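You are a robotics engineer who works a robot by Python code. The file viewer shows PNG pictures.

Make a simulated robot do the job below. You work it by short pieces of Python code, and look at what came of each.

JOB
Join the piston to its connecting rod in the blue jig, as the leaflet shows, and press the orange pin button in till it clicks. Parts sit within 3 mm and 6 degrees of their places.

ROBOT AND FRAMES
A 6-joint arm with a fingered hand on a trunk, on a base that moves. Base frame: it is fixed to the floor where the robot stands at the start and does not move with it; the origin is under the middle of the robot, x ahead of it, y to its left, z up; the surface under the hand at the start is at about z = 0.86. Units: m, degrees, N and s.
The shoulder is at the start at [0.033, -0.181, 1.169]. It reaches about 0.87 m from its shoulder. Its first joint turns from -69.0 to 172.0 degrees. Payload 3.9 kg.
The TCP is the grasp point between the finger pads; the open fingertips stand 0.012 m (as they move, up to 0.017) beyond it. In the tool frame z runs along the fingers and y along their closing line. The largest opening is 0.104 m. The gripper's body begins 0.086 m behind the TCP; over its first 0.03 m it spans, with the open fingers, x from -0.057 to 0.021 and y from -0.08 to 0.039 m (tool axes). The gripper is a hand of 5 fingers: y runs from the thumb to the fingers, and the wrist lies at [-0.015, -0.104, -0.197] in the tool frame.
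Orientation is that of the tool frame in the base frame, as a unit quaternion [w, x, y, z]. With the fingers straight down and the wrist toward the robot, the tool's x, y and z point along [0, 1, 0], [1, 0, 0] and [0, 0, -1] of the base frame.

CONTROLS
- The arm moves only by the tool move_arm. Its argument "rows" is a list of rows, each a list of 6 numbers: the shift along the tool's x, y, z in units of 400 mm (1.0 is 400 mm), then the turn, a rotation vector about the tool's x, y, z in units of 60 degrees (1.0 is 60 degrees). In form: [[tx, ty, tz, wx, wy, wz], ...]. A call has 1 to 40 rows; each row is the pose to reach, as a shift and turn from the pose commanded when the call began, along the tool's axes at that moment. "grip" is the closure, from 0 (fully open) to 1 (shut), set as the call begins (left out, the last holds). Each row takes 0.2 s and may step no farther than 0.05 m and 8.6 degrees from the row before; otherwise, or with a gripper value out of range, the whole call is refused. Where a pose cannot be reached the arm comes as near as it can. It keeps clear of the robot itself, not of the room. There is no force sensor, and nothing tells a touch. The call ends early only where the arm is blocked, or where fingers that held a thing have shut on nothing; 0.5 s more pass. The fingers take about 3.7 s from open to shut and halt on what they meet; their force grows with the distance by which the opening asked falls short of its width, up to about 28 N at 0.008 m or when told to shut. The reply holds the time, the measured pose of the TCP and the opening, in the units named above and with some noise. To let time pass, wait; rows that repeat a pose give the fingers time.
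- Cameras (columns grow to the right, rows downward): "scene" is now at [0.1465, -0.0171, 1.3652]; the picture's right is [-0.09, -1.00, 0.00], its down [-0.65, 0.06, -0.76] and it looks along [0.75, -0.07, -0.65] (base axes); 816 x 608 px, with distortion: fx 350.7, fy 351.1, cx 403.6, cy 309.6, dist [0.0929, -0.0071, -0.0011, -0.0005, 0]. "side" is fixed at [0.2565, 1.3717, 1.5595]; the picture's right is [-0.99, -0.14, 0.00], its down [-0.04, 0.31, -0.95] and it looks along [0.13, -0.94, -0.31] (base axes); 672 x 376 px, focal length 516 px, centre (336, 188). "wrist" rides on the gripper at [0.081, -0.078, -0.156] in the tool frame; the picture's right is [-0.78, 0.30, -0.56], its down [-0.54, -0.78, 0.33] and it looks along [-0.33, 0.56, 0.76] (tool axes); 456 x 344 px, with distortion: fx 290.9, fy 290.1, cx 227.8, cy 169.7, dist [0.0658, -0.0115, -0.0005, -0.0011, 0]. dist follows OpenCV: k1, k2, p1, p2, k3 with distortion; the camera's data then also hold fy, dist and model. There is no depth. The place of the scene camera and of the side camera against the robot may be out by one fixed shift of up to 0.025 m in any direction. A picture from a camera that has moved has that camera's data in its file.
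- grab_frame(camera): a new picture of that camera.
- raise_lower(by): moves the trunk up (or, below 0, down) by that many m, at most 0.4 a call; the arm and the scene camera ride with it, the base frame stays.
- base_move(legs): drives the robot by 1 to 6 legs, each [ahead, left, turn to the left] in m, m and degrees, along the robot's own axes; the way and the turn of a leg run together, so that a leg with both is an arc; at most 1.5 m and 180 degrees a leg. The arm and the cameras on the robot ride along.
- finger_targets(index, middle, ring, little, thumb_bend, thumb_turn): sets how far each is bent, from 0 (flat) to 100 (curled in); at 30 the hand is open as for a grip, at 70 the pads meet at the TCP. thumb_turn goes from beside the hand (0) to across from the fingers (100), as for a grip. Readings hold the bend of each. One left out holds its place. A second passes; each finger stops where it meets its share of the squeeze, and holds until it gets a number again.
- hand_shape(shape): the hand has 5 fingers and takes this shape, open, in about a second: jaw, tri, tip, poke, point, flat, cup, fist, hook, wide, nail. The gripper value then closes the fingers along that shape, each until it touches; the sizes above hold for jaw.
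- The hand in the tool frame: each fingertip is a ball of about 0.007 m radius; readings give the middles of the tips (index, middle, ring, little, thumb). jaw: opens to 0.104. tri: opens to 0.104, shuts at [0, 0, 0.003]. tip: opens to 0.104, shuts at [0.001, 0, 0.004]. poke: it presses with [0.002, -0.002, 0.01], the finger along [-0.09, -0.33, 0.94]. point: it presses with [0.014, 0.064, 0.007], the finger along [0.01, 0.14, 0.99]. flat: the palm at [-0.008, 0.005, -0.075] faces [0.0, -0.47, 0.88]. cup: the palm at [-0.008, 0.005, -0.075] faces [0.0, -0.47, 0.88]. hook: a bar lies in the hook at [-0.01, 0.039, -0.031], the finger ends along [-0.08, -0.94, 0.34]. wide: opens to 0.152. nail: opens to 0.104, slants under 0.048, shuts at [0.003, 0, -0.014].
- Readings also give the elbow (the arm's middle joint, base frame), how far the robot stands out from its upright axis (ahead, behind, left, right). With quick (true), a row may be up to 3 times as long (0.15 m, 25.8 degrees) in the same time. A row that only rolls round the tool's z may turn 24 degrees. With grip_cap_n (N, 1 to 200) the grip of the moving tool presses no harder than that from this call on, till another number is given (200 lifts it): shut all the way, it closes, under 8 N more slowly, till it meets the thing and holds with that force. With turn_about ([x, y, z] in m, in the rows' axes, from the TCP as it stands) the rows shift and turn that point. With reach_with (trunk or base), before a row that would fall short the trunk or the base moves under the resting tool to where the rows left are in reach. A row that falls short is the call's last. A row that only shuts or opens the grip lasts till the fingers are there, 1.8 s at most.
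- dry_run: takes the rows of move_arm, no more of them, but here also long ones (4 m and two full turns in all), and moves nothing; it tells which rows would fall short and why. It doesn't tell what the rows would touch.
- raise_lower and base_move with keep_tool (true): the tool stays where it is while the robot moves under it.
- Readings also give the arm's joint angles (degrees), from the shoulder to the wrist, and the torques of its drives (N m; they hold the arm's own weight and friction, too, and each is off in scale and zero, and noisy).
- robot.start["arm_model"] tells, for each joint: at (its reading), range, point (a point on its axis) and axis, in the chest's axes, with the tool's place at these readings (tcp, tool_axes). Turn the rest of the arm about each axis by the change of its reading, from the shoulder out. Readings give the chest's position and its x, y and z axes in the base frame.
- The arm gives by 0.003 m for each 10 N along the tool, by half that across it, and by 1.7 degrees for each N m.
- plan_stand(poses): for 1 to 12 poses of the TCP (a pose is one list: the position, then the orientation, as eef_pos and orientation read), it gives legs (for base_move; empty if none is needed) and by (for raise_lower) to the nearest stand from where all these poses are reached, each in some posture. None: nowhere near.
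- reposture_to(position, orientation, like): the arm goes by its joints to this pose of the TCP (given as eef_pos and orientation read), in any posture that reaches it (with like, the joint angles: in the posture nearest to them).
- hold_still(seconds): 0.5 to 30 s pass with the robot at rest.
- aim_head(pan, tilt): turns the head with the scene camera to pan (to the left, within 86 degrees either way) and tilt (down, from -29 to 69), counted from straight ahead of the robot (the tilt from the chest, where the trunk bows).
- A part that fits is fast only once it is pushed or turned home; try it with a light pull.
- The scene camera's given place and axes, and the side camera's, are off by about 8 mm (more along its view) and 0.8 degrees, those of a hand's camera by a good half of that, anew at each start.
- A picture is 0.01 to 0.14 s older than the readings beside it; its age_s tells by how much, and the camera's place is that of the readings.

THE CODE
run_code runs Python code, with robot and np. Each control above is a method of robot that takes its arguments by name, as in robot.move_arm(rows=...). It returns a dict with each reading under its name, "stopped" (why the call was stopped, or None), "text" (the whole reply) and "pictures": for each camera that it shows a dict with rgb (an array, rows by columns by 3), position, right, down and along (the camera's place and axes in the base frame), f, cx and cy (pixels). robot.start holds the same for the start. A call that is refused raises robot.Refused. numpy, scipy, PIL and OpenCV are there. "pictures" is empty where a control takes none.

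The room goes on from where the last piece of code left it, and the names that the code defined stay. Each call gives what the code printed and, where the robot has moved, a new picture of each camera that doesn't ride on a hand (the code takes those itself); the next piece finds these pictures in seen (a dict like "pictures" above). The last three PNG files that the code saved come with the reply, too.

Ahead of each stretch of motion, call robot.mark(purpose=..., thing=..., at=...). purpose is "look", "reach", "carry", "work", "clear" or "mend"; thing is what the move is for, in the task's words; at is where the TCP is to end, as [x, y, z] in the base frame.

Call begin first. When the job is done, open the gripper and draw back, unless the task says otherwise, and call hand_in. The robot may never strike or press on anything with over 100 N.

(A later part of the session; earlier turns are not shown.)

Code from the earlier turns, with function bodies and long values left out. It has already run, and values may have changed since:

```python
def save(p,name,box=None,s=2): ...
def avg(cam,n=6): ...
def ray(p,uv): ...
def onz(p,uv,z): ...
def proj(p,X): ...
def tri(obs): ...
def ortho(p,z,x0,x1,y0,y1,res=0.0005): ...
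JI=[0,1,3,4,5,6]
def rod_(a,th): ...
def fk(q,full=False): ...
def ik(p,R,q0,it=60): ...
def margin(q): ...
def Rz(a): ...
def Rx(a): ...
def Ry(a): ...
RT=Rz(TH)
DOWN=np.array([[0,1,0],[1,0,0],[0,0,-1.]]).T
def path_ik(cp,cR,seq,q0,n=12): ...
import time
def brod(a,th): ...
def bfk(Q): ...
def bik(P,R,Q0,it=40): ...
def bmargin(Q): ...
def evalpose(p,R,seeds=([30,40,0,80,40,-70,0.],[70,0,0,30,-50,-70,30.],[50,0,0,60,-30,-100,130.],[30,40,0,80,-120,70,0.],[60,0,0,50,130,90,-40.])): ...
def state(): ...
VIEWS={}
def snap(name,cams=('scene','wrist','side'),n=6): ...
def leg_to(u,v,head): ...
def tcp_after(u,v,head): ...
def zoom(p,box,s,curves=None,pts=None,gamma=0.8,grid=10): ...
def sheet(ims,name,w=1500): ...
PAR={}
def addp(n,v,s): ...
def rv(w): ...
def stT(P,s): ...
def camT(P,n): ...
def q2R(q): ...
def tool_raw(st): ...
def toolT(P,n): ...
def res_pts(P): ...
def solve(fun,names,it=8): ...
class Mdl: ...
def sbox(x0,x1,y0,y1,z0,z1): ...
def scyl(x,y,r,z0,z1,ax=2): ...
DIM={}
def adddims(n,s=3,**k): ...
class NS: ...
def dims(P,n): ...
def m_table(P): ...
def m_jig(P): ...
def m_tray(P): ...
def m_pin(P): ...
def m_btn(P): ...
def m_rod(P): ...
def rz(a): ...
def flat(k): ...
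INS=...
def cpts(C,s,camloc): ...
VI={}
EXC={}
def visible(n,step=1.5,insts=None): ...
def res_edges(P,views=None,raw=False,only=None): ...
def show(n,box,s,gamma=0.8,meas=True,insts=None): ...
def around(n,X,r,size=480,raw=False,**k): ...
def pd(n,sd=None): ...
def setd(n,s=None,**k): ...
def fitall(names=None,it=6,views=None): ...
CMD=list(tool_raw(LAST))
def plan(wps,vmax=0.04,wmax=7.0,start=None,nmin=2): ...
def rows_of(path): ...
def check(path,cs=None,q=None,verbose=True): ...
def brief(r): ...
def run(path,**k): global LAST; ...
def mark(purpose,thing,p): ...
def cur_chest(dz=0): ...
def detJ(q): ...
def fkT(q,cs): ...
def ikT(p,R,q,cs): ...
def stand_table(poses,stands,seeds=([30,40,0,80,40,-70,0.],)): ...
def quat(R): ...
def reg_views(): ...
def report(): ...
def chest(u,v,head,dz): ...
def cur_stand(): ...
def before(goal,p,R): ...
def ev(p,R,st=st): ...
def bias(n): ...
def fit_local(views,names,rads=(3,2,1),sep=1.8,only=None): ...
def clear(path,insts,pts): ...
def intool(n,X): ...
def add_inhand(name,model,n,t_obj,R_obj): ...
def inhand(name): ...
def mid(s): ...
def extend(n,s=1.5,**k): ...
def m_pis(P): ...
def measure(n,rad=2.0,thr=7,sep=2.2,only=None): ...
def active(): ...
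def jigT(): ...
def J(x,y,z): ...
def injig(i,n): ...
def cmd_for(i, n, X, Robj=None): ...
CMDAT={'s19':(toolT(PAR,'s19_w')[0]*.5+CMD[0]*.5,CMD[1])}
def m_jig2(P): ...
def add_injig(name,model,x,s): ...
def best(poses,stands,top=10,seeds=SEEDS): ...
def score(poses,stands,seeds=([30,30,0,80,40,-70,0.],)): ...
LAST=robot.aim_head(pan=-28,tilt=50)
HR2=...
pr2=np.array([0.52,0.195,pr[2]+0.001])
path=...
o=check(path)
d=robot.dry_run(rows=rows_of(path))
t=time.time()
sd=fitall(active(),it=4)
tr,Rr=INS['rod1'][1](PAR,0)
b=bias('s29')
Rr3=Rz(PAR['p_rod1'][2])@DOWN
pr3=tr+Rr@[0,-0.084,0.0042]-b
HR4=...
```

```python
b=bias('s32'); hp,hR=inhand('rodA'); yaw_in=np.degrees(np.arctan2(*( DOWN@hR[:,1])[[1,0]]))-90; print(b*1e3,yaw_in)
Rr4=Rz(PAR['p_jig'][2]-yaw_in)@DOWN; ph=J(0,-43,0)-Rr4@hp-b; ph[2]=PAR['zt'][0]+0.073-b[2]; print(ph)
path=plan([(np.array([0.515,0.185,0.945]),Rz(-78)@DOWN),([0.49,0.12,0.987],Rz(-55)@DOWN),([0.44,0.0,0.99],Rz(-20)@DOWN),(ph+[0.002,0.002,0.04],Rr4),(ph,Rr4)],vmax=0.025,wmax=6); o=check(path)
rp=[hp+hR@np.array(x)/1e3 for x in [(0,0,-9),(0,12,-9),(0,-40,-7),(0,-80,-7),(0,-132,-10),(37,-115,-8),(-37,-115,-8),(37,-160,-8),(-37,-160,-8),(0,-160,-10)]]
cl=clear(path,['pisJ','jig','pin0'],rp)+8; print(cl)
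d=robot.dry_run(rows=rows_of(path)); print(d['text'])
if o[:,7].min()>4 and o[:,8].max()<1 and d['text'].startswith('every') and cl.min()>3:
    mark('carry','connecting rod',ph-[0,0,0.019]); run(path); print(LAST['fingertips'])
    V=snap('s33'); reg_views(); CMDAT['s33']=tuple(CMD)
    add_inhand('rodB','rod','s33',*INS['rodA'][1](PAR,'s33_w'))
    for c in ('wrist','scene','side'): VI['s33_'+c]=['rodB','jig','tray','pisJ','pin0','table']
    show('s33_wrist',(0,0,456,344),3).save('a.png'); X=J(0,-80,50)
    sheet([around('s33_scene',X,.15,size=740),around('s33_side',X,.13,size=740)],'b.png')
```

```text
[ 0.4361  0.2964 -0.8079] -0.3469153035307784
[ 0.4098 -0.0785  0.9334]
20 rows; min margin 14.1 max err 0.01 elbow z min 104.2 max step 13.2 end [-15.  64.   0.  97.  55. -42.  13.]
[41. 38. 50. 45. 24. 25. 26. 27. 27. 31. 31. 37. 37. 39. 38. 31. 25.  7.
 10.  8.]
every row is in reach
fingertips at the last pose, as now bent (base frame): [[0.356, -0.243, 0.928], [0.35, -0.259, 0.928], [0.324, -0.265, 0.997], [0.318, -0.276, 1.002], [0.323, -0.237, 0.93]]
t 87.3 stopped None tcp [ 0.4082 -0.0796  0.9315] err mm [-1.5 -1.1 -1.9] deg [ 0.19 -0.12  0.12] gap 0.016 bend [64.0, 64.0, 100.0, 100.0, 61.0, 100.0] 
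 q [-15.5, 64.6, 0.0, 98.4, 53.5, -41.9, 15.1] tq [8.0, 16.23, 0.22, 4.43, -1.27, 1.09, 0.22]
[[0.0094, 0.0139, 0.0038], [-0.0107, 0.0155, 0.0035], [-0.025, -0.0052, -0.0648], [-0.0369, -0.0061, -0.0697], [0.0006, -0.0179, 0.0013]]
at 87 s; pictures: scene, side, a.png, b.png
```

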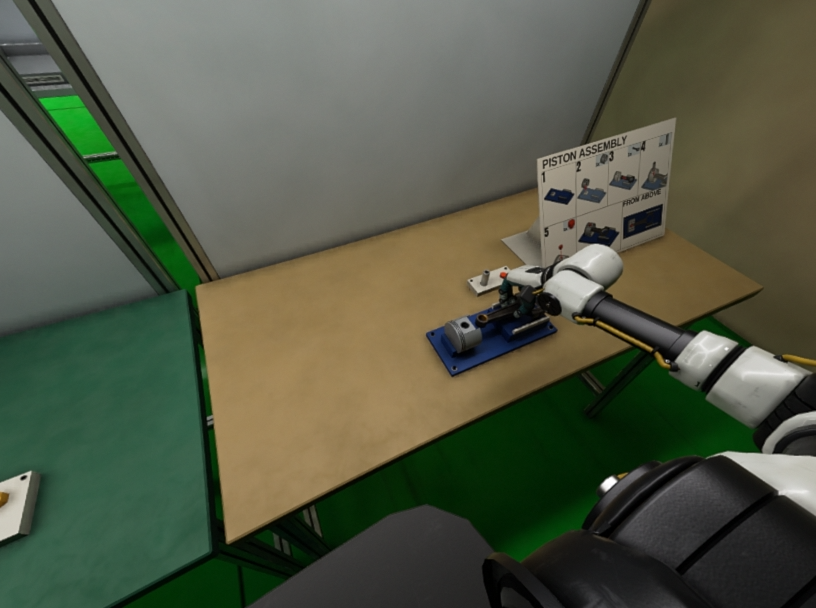

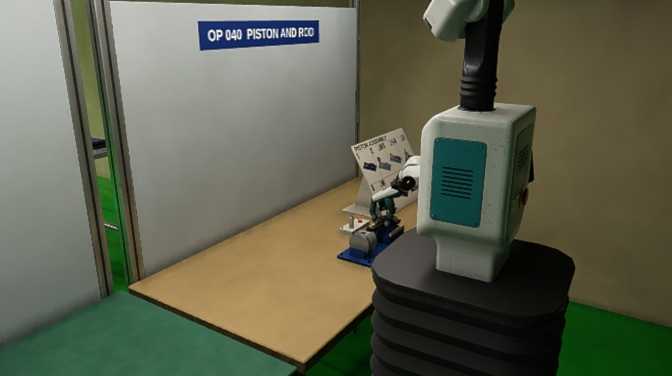

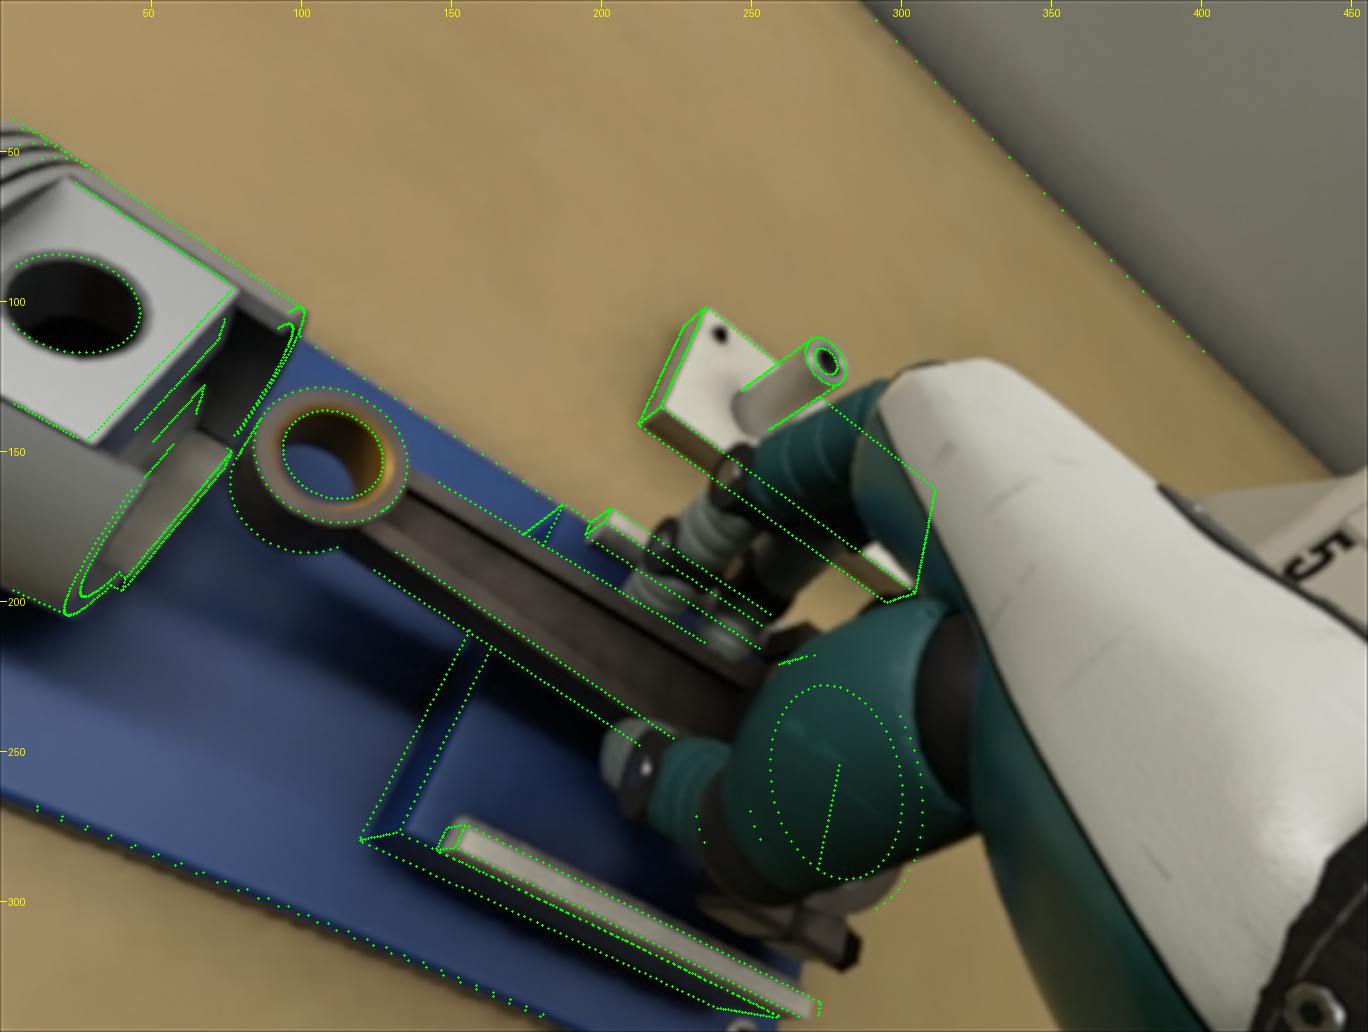

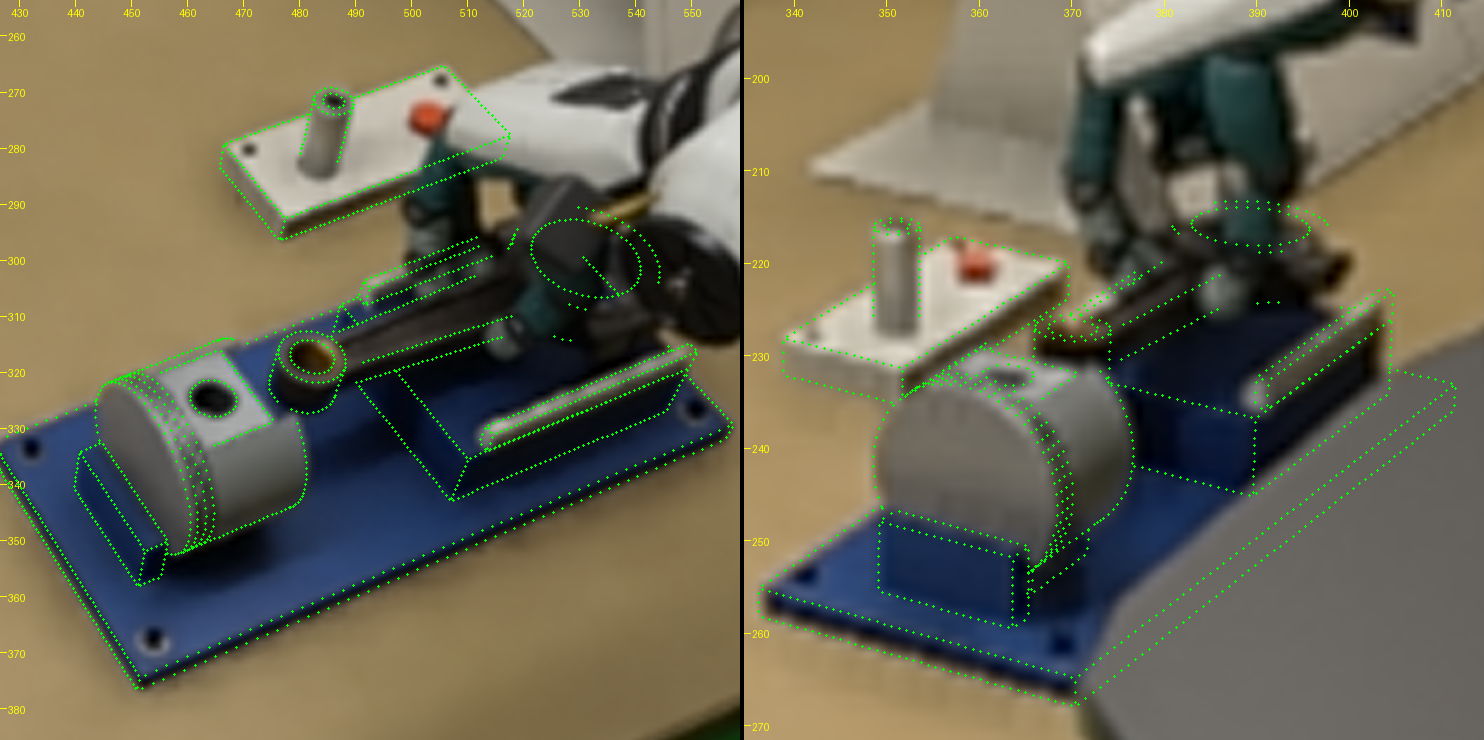

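```python
EXC['s33_wrist']=[HR4,[(225,295),(300,290),(290,328),(260,322)],[(385,160),(456,150),(456,220)]]
EXC['s33_scene']=[[(497,300),(499,280),(508,268),(530,260),(620,240),(620,300),(560,318),(548,313),(535,320),(513,319),(513,306),(505,300)],EXC['s24_scene'][1]]
EXC['s33_side']=[[(368,222),(368,195),(430,150),(430,215),(400,224),(382,226),(380,217),(376,224)],[(369,268),(374,255),(402,230),(450,225),(450,300)],[(340,208),(348,140),(410,120),(440,190),(368,217)]]
fit_local(['s33_wrist','s33_scene','s33_side'],['h_rodB','v_s33_wrist','v_s33_scene'],rads=(3,2,1.5)); print(injig('rodB','s33'))
setd('jig',ri=38.5,s=1); measure('s33_wrist',rad=2,sep=1.8)
sd=fitall(active(),it=4); print(injig('rodB','s33'))
for n in ('c_wrist','zt','p_pisJ','v_s33_wrist','h_rodA','h_rodB','p_pin0'): print(n,PAR[n],sd[n])
for n in ('jig','pis','rod','pin'): pd(n)
c=camT(PAR,'s28_wrist'); tr,Rr=INS['rod1'][1](PAR,0)
print(((onz(c,[(108,238),(152,259)],tr[2]-0.007)-tr)@Rr*1e3),((onz(c,[(172,136),(207,160)],tr[2]+0.007)-tr)@Rr*1e3))
sheet([zoom(VIEWS['s33_wrist'],(0,40,150,215),5,gamma=.5),show('s33_wrist',(0,40,150,215),5,gamma=.5),show('s33_wrist',(100,160,300,344),4,gamma=.5)],'a.png',w=1510)
```

```text
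n 1823 med 0.13
h_rodB [ 0.0841 -0.0018 -0.0021 -0.0794  1.4326 -0.4269] [0.0001 0.0003 0.0005 0.4023 0.7494 0.3735]
v_s33_wrist [-0.0006 -0.0009 -0.0002 -0.0952 -0.0254  0.007 ] [0.0002 0.0002 0.0001 0.0411 0.0398 0.0385]
v_s33_scene [-0.0003 -0.0002 -0.0001  0.0067  0.0085  0.0187] [0.0005 0.0005 0.0003 0.0318 0.0347 0.0304]
(array([ -0.64, -42.7 ,  74.63]), array([4.17, 0.44, 0.45]))
(array([ -0.31, -42.73,  73.73]), array([4.12, 0.5 , 0.53]))
c_wrist [ 0.0036 -0.0027 -0.0052 -0.017  -0.3889 -0.0368] [0.0002 0.0002 0.0003 0.0425 0.0415 0.046 ]
zt [0.8595] [0.0004]
p_pisJ [-0.0862  0.2366 51.4028 -0.1496 -0.172  -0.0325] [0.1111 0.1667 0.1686 0.1346 0.135  0.102 ]
v_s33_wrist [-0.0004 -0.0005  0.     -0.0645 -0.0174  0.0218] [0.0004 0.0004 0.0003 0.0608 0.0572 0.0604]
h_rodA [ 0.0841 -0.0007 -0.0001  0.9246  2.3924  0.2562] [0.0002 0.0003 0.0006 0.4635 0.3069 0.2075]
h_rodB [ 0.0842 -0.0015 -0.0012  0.0116  1.3761 -0.5   ] [0.0002 0.0004 0.0007 0.4534 0.7548 0.3896]
p_pin0 [ 0.5451 -0.102   0.9157] [0.0006 0.0006 0.0004]
jig {'hw': 61.4, 'y0': -225.1, 'y1': 59.8, 'h': 10.4, 'sx': 50.7, 'sy0': -214.5, 'sy1': 49.3, 'sh': 11.8, 'kw': 18.4, 'ky0': -24.4, 'ky1': 13.8, 'kh': 20.7, 'kr': 10.0, 'bw': 44.3, 'by0': -204.7, 'by1': -96.5, 'bh': 40.0, 'ry1': -105.3, 'ri': 39.6, 'rh': 51.2, 'pw': 26.0, 'py0': 29.6, 'py1': 40.0, 'ph': 36.4, 'sr': 6.8}
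pis {'R': 35.9, 'Ri': 31.9, 'yc': 29.1, 'ys': -23.7, 'yb': -14.8, 'f': 29.8, 'g': 10.0, 'bw': 19.3, 'yr': 14.3, 'br': 8.9, 'bh': 4.6, 'hr': 8.8, 'g1': 24.7, 'g2': 21.2, 'g3': 17.7, 'Rc': 35.2, 'xl': 19.3, 'fl': 29.3, 'fs': 30.1, 'yct': 27.9}
rod {'L': 131.8, 'rs': 13.0, 'rsi': 8.7, 'hs': 9.4, 'rb': 28.8, 'rbi': 21.5, 'hb': 9.7, 'w0': 8.5, 'w1': 11.9, 'hk': 6.4}
pin {'r': 8.7, 'ri': 4.8}
[[  35.9655 -143.3976   -7.    ]
 [  35.4543 -115.735    -7.    ]] [[ -35.0651 -143.6859    7.    ]
 [ -35.1657 -115.156     7.    ]]
at 87 s; pictures: a.png
```

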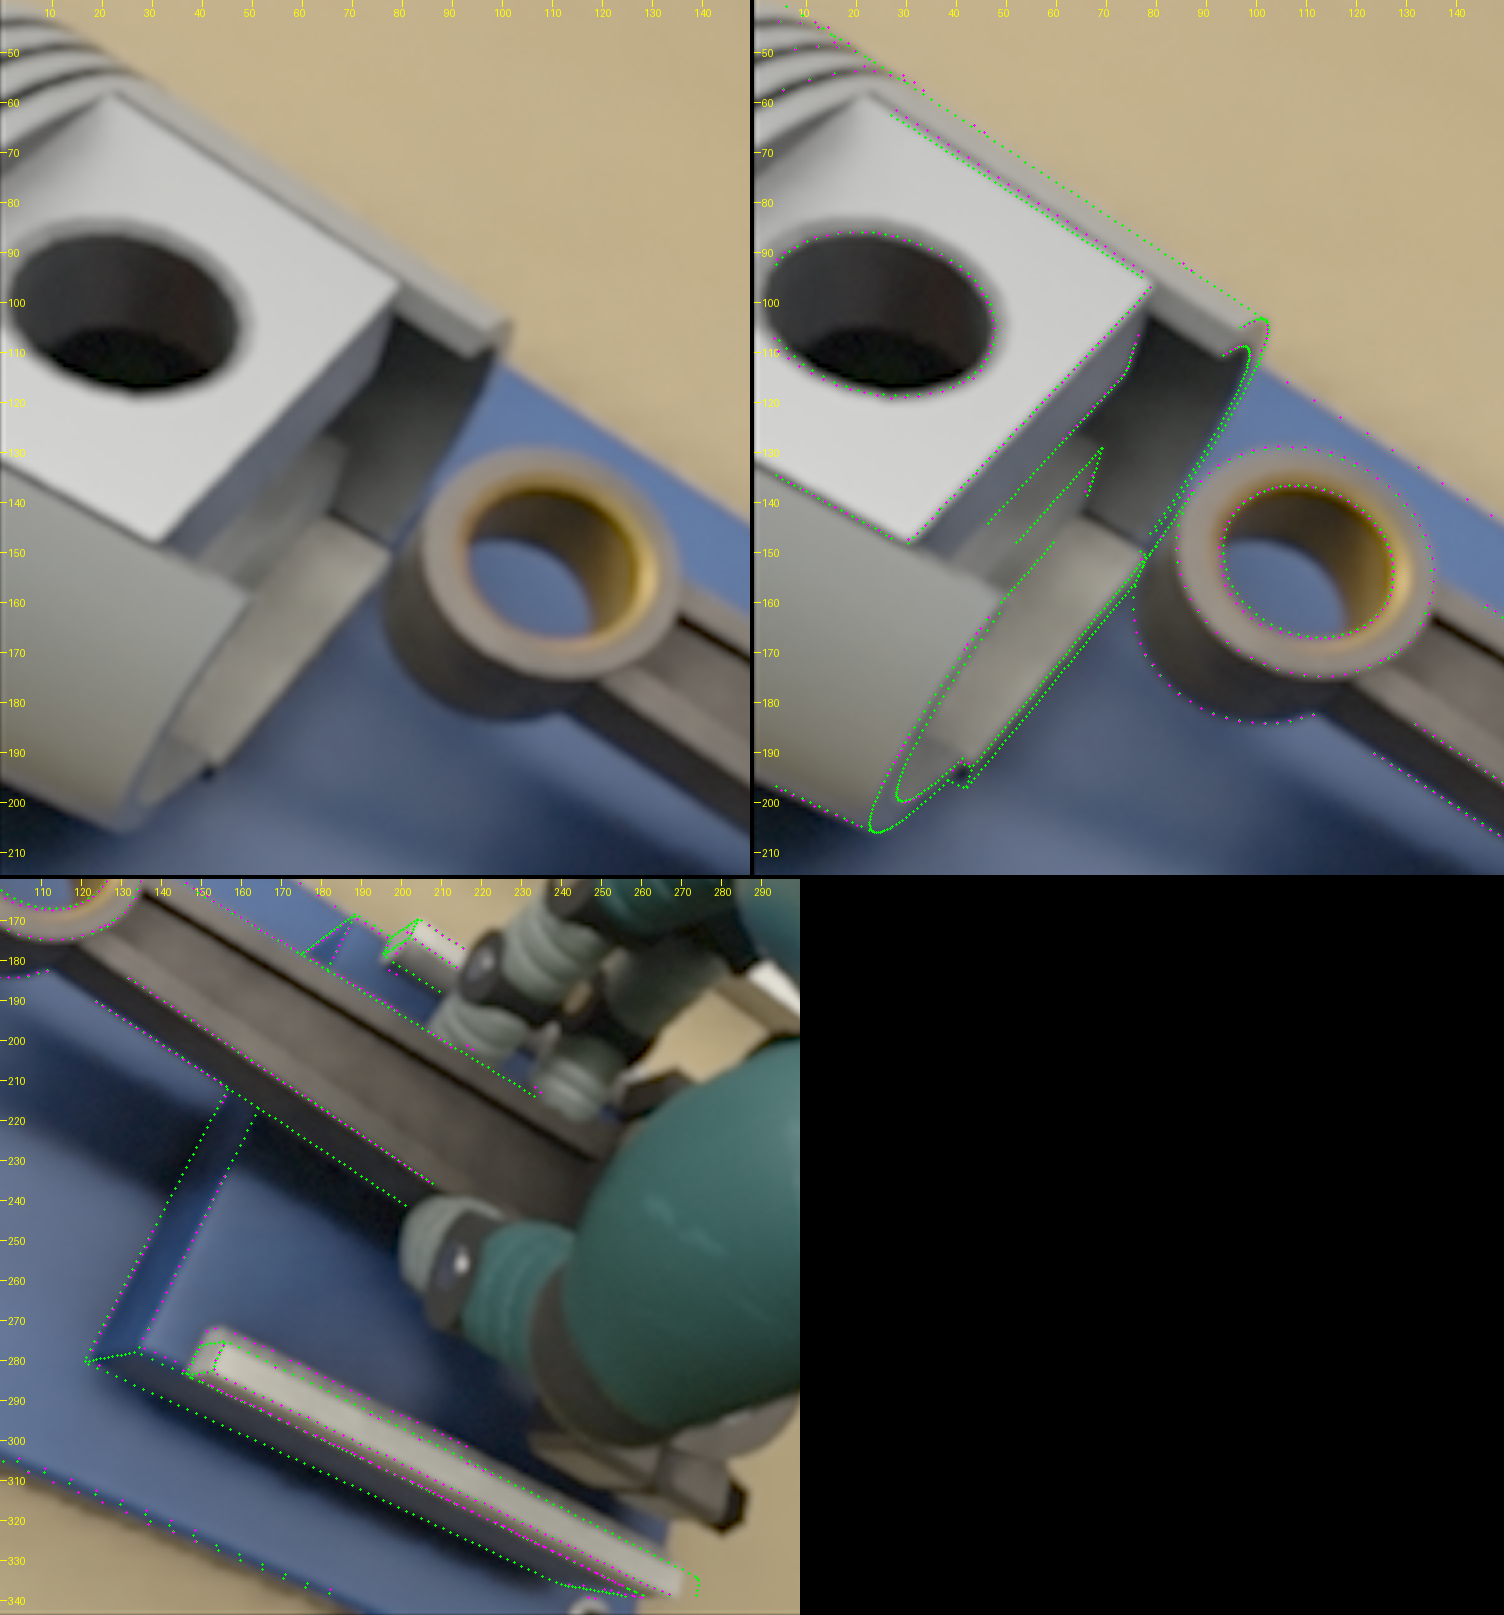

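```python
def tooljig(n): t,R=toolT(PAR,n+'_w'); tj,Rj=jigT(); return Rj.T@(t-tj)*1e3
print(tooljig('s33'))
Rr4=Rz(-0.35)@CMD[1]; pb_=CMD[0]+np.array([-0.2,6,54.2-tooljig('s33')[2]])/1e3
mark('carry','connecting rod',pb_); run(plan([(pb_,Rr4)],vmax=0.006)); print(LAST['fingertips'])
def rodview(n,name,prev,rads=(4,3,2,1)):
    snap(n); reg_views(); CMDAT[n]=tuple(CMD)
    add_inhand(name,'rod',n,*INS[prev][1](PAR,n+'_w'))
    for c in ('wrist','scene','side'): VI[n+'_'+c]=[name,'jig','tray','pisJ','pin0','table']; EXC[n+'_'+c]=EXC['s33_'+c]
    EXC[n+'_scene']=[np.array(EXC['s33_scene'][0])+proj(camT(PAR,n+'_scene'),CMD[0])[0]-proj(camT(PAR,'s33_scene'),CMDAT['s33'][0])[0],EXC['s24_scene'][1]]
    EXC[n+'_side']=[np.array(EXC['s33_side'][0])+proj(camT(PAR,n+'_side'),CMD[0])[0]-proj(camT(PAR,'s33_side'),CMDAT['s33'][0])[0]]+EXC['s33_side'][1:]
    fit_local([n+'_wrist',n+'_scene',n+'_side'],['h_'+name,'v_%s_wrist'%n,'v_%s_scene'%n],rads=rads); print('rod',injig(name,n),'tcp',tooljig(n))
add_inhand('rod31','rod','s31',*INS['rod1'][1](PAR,0))
rodview('s34','rodC','rod31')
X=J(0,-60,50)
sheet([zoom(VIEWS['s31_wrist'],(70,110,270,270),3.6,gamma=.6),zoom(VIEWS['s34_wrist'],(70,110,270,270),3.6,gamma=.6),show('s34_wrist',(0,20,200,220),3.6,gamma=.5),around('s34_scene',X,.1,size=720)],'a.png')
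```

```text
[   1.6961 -126.8659   72.22  ]
t 88.8 stopped None tcp [ 0.4102 -0.0745  0.9158] err mm [ 0.6 -2.   0.4] deg [ 0.1  -0.06  0.31] gap 0.0169 bend [64.0, 65.0, 100.0, 100.0, 62.0, 100.0] 
 q [-13.2, 59.9, 0.0, 96.8, 51.0, -43.7, 12.5] tq [6.81, 15.02, 0.32, 4.5, -0.98, 0.43, 0.19]
[[0.0068, 0.014, 0.0037], [-0.0107, 0.0155, 0.0035], [-0.025, -0.0052, -0.0648], [-0.0369, -0.0061, -0.0697], [-0.0016, -0.0178, 0.0024]]
n 1690 med 0.12
h_rodC [ 0.0832  0.0014  0.0038 -0.0325  0.2658  1.6963] [0.0001 0.0003 0.0006 0.6122 0.5856 0.2895]
v_s34_wrist [-0.001  -0.0001  0.0016  0.0059 -0.029  -0.0643] [0.0001 0.0001 0.0001 0.0392 0.0351 0.0365]
v_s34_scene [-0.0001 -0.0002  0.      0.0063  0.0132  0.0126] [0.0005 0.0005 0.0003 0.032  0.0345 0.0312]
rod (array([  2.56, -39.21,  52.13]), array([ 0.46, -0.27, -1.39])) tcp [   1.6655 -122.3967   55.7916]
at 89 s; pictures: scene, side, a.png
```

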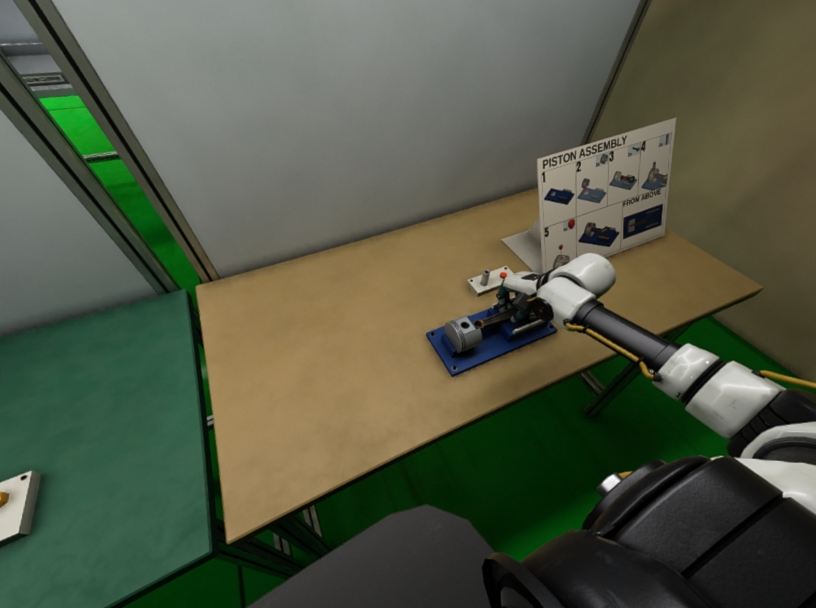

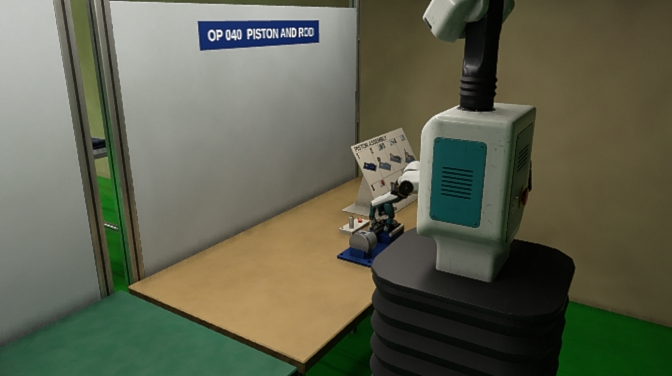

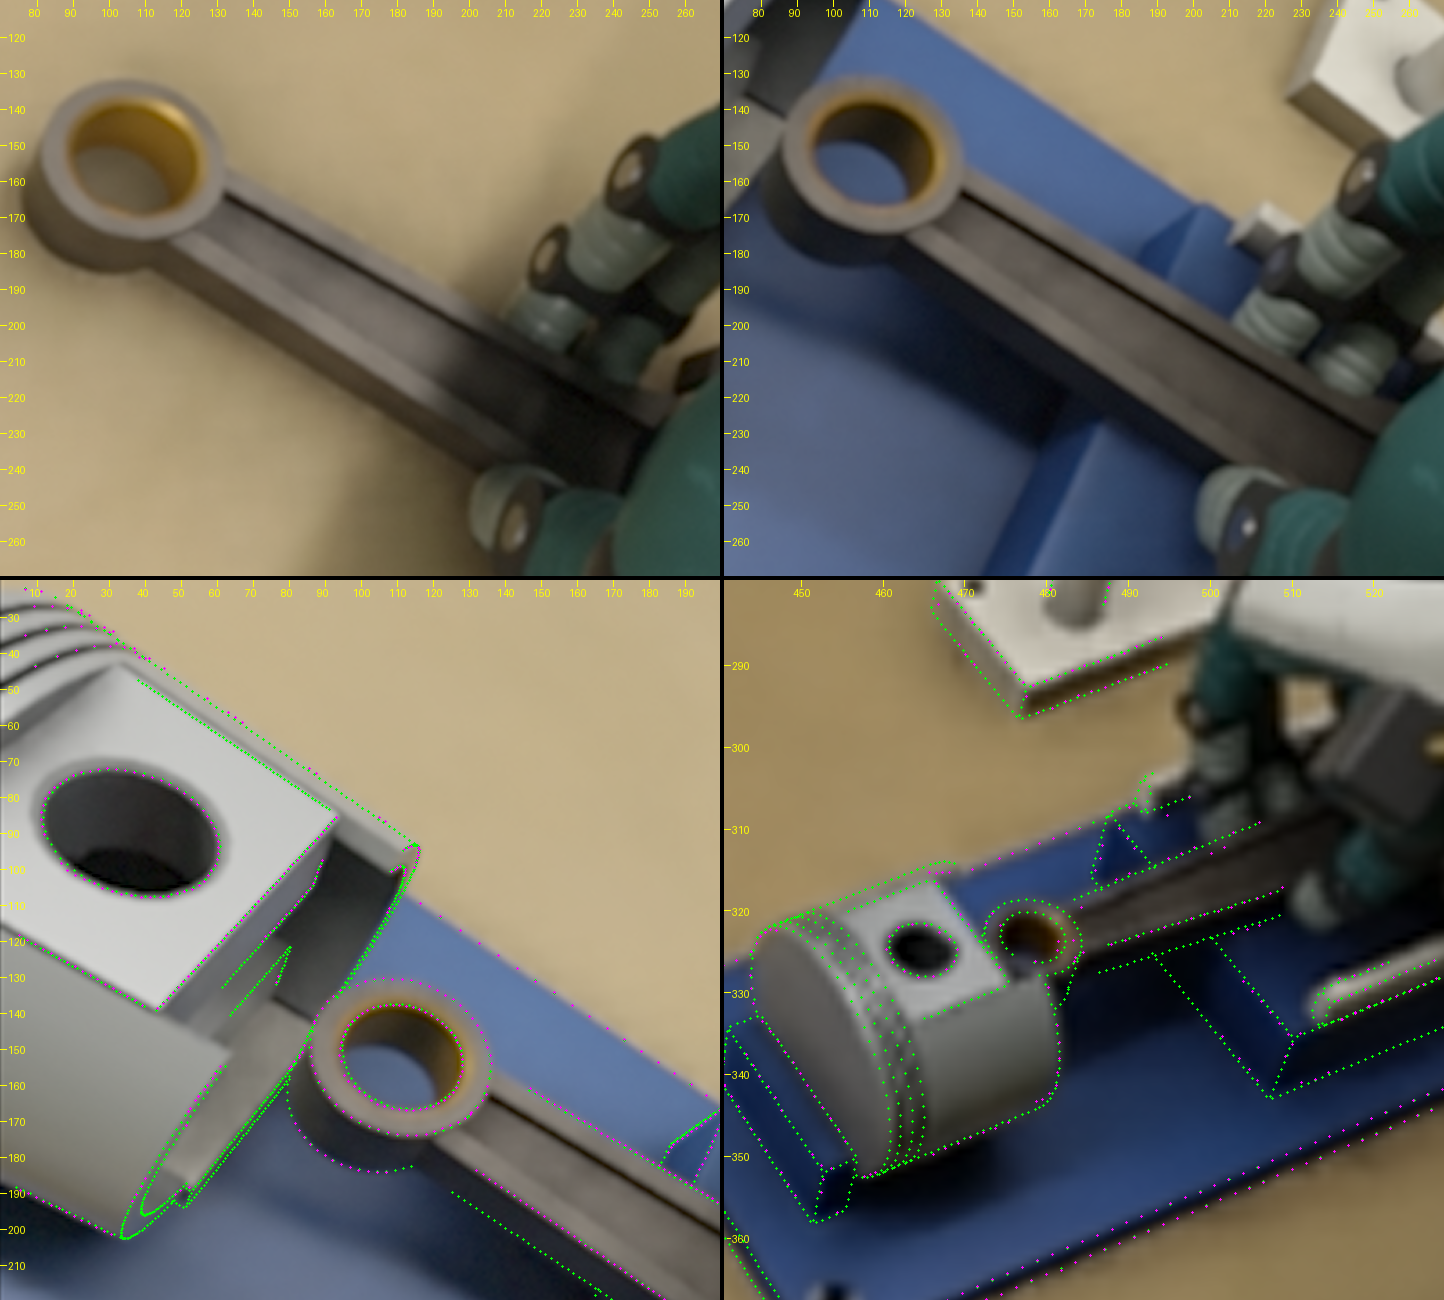

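```python
Rr5=Rz(1.2)@CMD[1]; p5=CMD[0]+np.array([-0.6,14.5,-0.1])/1e3
mark('carry','connecting rod',CMD[0]+[0,0.039,0]); run(plan([(p5,Rr5)],vmax=0.004)); print(LAST['fingertips'])
rodview('s35','rodD','rodC')
add_injig('pisK','pis',PAR['p_pisJ'],[1,1,1,2,2,2])
def pischeck(n):
    vs=[n+'_'+c for c in ('wrist','scene','side') if n+'_'+c in VI]; old={v:VI[v] for v in vs}; PAR['p_pisK']=PAR['p_pisJ'].copy(); sv=PAR['v_%s_wrist'%n].copy()
    for v in vs: VI[v]=[i if i!='pisJ' else 'pisK' for i in VI[v]]
    fit_local(vs,['p_pisK','v_%s_wrist'%n],rads=(3,1.5))
    VI.update(old); PAR['v_%s_wrist'%n]=sv
    for v in vs: measure(v,rad=1.2,sep=1.8)
pischeck('s35')
sheet([zoom(VIEWS['s35_wrist'],(20,40,180,210),4.5,gamma=.5),show('s35_wrist',(20,40,180,210),4.5,gamma=.5),around('s35_scene',X,.1,size=720),around('s35_side',X,.1,size=720)],'a.png')
```

```text
t 90.2 stopped None tcp [ 0.4082 -0.0616  0.9155] err mm [-0.8 -3.5  0.2] deg [-0.12 -0.19  0.19] gap 0.0169 bend [64.0, 65.0, 100.0, 100.0, 62.0, 100.0] 
 q [-13.9, 59.2, 0.0, 99.0, 49.1, -44.2, 13.4] tq [5.74, 12.18, 0.29, 6.59, -0.3, 0.72, 0.32]
[[0.0068, 0.014, 0.0037], [-0.0107, 0.0155, 0.0035], [-0.025, -0.0052, -0.0648], [-0.0369, -0.0061, -0.0697], [-0.0016, -0.0178, 0.0024]]
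n 1491 med 0.11
h_rodD [ 0.0823  0.0007  0.0043  0.0077 -1.0622 -0.2235] [0.0002 0.0004 0.0008 0.6728 1.2617 0.5786]
v_s35_wrist [-0.0004  0.0006  0.0008  0.0616 -0.0323  0.039 ] [0.0001 0.0001 0.0001 0.0418 0.0362 0.0386]
v_s35_scene [-0.0001 -0.0002  0.0001  0.0088  0.0116  0.0179] [0.0005 0.0005 0.0003 0.0324 0.0346 0.0322]
rod (array([ -1.35, -27.41,  51.22]), array([-0.7 , -0.43, -0.16])) tcp [  -0.129  -109.7106   55.5191]
n 1531 med 0.11
p_pisK [-0.4095  0.6903 51.7036  0.029   0.1765  0.1237] [0.1542 0.1568 0.285  0.152  0.1244 0.1151]
v_s35_wrist [-0.0005  0.0001  0.0003 -0.0293 -0.027  -0.0681] [0.0002 0.0003 0.0003 0.0659 0.0511 0.0573]
at 90 s; pictures: scene, side, a.png
```

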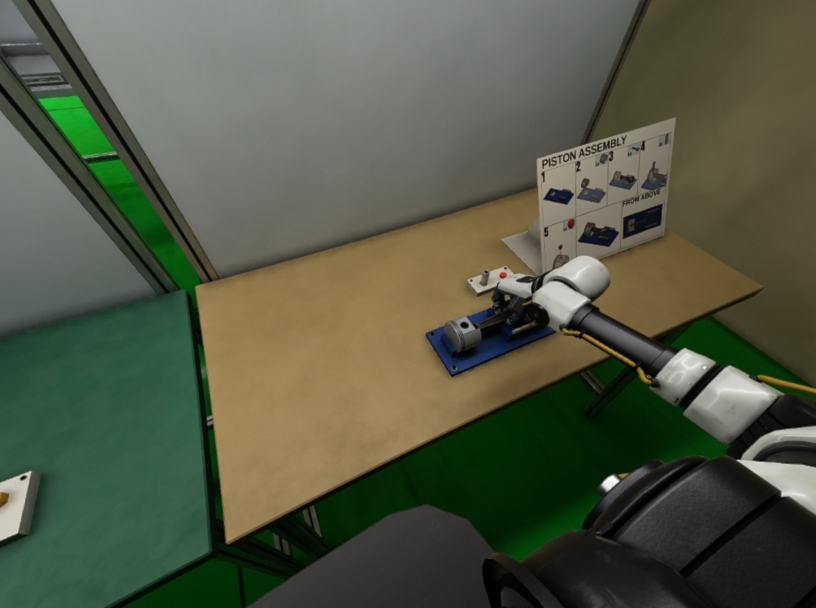

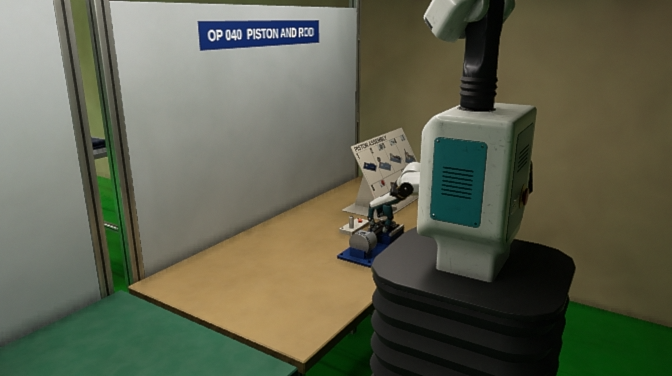

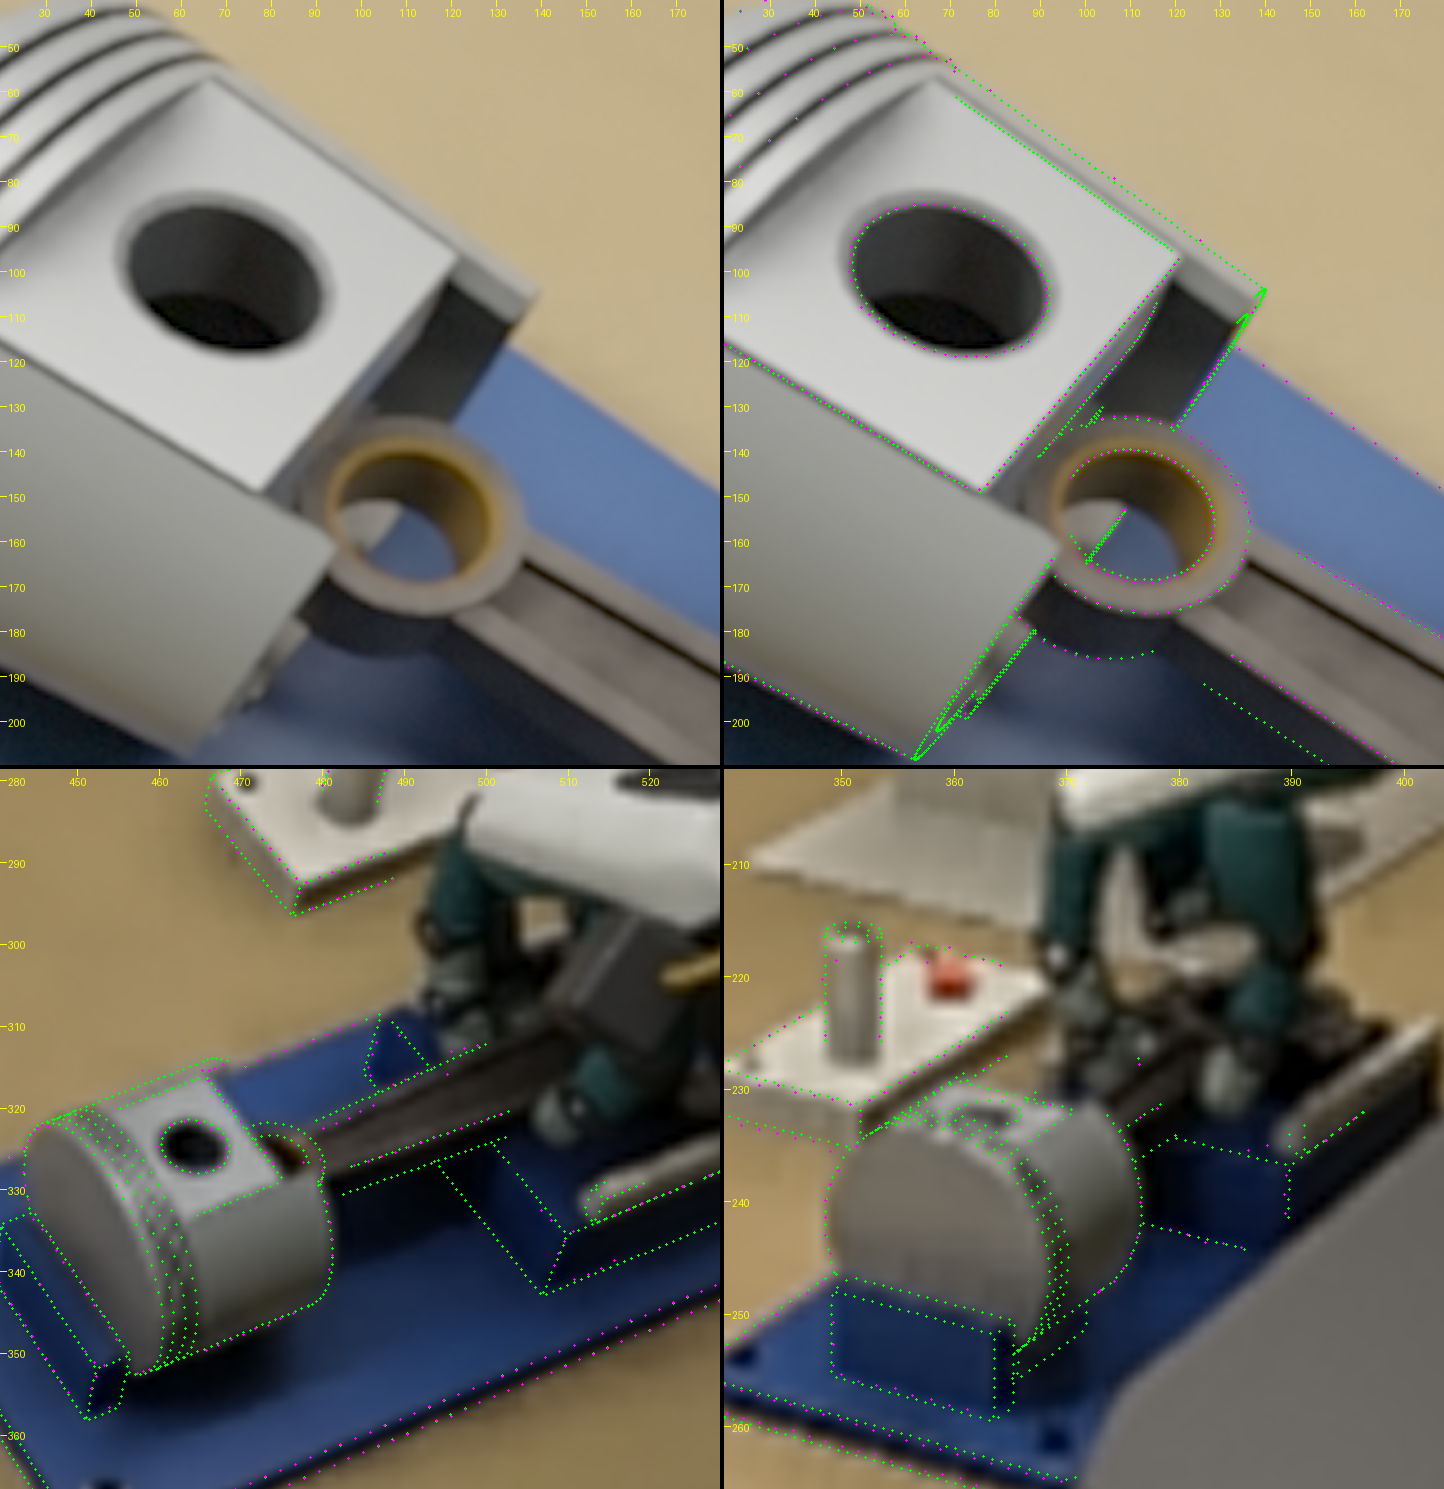

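```python
def force(st,ref):
    q=np.array(st['joint angles']); pp,RR,pts,axs=fk(q,True); cR=RT.T@np.array(st['chest axes']).T
    Jt=np.cross(axs,pp-pts)@cR.T; dt=(np.array(st['joint torques'])-np.array(ref['joint torques']))[JI]; w=1/np.array([.8,.8,.5,.2,.15,.1])
    F=np.linalg.lstsq(Jt*w[:,None],-dt*w,rcond=None)[0]; return F.round(1),np.sqrt(np.diag(np.linalg.inv((Jt*w[:,None]).T@(Jt*w[:,None])))).round(1)
ST=lambda n:VIEWS[n+'_wrist']['st']
print('weight',force(ST('s32'),ST('s29')),'s34',force(ST('s34'),ST('s33')),'s35',force(ST('s35'),ST('s33')))
VI['s31_wrist']=['rod1','jig','tray','pisJ']; EXC['s31_wrist']=EXC['s32_wrist']; VI['s30_wrist']=['rod1','jig','tray','pisJ']; EXC['s30_wrist']=EXC['s29_wrist']
fit_local(['s30_wrist','s31_wrist'],['v_s30_wrist','v_s31_wrist']); print(tooljig('s30'),tooljig('s31'))
for v in ('wrist','scene','side'): VI['s35_'+v]=[i if i!='pisJ' else 'pisK' for i in VI['s35_'+v]]
for n in VI: measure(n,rad=1.2,sep=1.8)
sd=fitall(active(),it=4)
for n in ('c_wrist','zt','p_pisJ','p_pisK','h_rodA','h_rodB','h_rodC','h_rodD'): print(n,PAR[n],sd[n])
for n in ('jig','pis','rod'): pd(n)
print(tooljig('s31'),[(injig(r,n),tooljig(n)) for r,n in (('rodC','s34'),('rodD','s35'))])
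sheet([zoom(VIEWS['s35_wrist'],(75,110,135,170),12,gamma=.45),zoom(VIEWS['s35_wrist'],(215,275,300,344),8.5,gamma=.45),zoom(VIEWS['s31_wrist'],(215,275,300,344),8.5,gamma=.45),zoom(VIEWS['s33_wrist'],(215,275,300,344),8.5,gamma=.45)],'a.png')
```

```text
weight (array([-0.2, -0.3, -3.5]), array([0.7, 1.1, 1.1])) s34 (array([ 3.6, -1.3,  0.1]), array([1.7, 0.8, 2.2])) s35 (array([ 2.2, -6.1,  2.7]), array([1.7, 0.8, 2.2]))
n 1320 med 0.21
v_s30_wrist [-0.001  -0.0002 -0.0004  0.0737  0.0008 -0.065 ] [0.0002 0.0001 0.0002 0.0377 0.042  0.0294]
v_s31_wrist [-0.0006 -0.0002  0.0011 -0.0918  0.0365 -0.0173] [0.0002 0.0002 0.0002 0.041  0.0428 0.0342]
[110.5619 144.844   13.1468] [110.944 144.917  13.6  ]
c_wrist [ 0.0036 -0.0027 -0.0051 -0.0248 -0.3904 -0.0432] [0.0002 0.0002 0.0003 0.0389 0.0368 0.0424]
zt [0.8597] [0.0004]
p_pisJ [-0.0187  0.3369 51.3411 -0.1359 -0.3601 -0.0667] [0.0847 0.1529 0.138  0.1029 0.1103 0.0738]
p_pisK [-0.3362  0.7601 51.5205 -0.0229 -0.0401  0.0863] [0.1729 0.2108 0.325  0.1673 0.1465 0.1202]
h_rodA [ 0.0841 -0.0005  0.0004  0.9572  2.3681  0.2488] [0.0002 0.0003 0.0006 0.43   0.2947 0.197 ]
h_rodB [ 0.0841 -0.0012 -0.0006 -0.0568  1.4028 -0.5558] [0.0002 0.0003 0.0007 0.4257 0.7469 0.3792]
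h_rodC [0.0832 0.0016 0.0046 0.1455 0.3347 1.6266] [0.0002 0.0004 0.0007 0.6328 0.6381 0.3246]
h_rodD [ 0.0823  0.0009  0.0051  0.0794 -0.8309 -0.3753] [0.0003 0.0005 0.0009 0.6907 1.3    0.6028]
jig {'hw': 61.4, 'y0': -225.0, 'y1': 59.8, 'h': 10.4, 'sx': 50.7, 'sy0': -214.5, 'sy1': 49.3, 'sh': 11.8, 'kw': 18.3, 'ky0': -24.4, 'ky1': 13.8, 'kh': 20.7, 'kr': 10.0, 'bw': 44.2, 'by0': -204.7, 'by1': -96.5, 'bh': 39.9, 'ry1': -105.4, 'ri': 39.7, 'rh': 51.1, 'pw': 26.0, 'py0': 29.6, 'py1': 40.0, 'ph': 36.3, 'sr': 6.8}
pis {'R': 35.9, 'Ri': 32.0, 'yc': 28.9, 'ys': -23.8, 'yb': -14.9, 'f': 29.8, 'g': 10.0, 'bw': 19.3, 'yr': 15.2, 'br': 8.9, 'bh': 4.5, 'hr': 8.8, 'g1': 24.6, 'g2': 21.1, 'g3': 17.5, 'Rc': 35.2, 'xl': 19.1, 'fl': 29.3, 'fs': 28.2, 'yct': 27.7}
rod {'L': 131.5, 'rs': 13.0, 'rsi': 8.8, 'hs': 9.4, 'rb': 28.8, 'rbi': 21.5, 'hb': 9.5, 'w0': 8.6, 'w1': 12.1, 'hk': 6.5}
[110.7753 145.4435  13.6631] [((array([  2.87, -39.21,  51.41]), array([ 0.52, -0.07, -1.3 ])), array([   1.7427, -122.3817,   55.8214])), ((array([ -1.16, -27.12,  50.71]), array([-0.58, -0.26,  0.03])), array([  -0.1593, -109.4131,   55.913 ]))]
at 90 s; pictures: a.png
```

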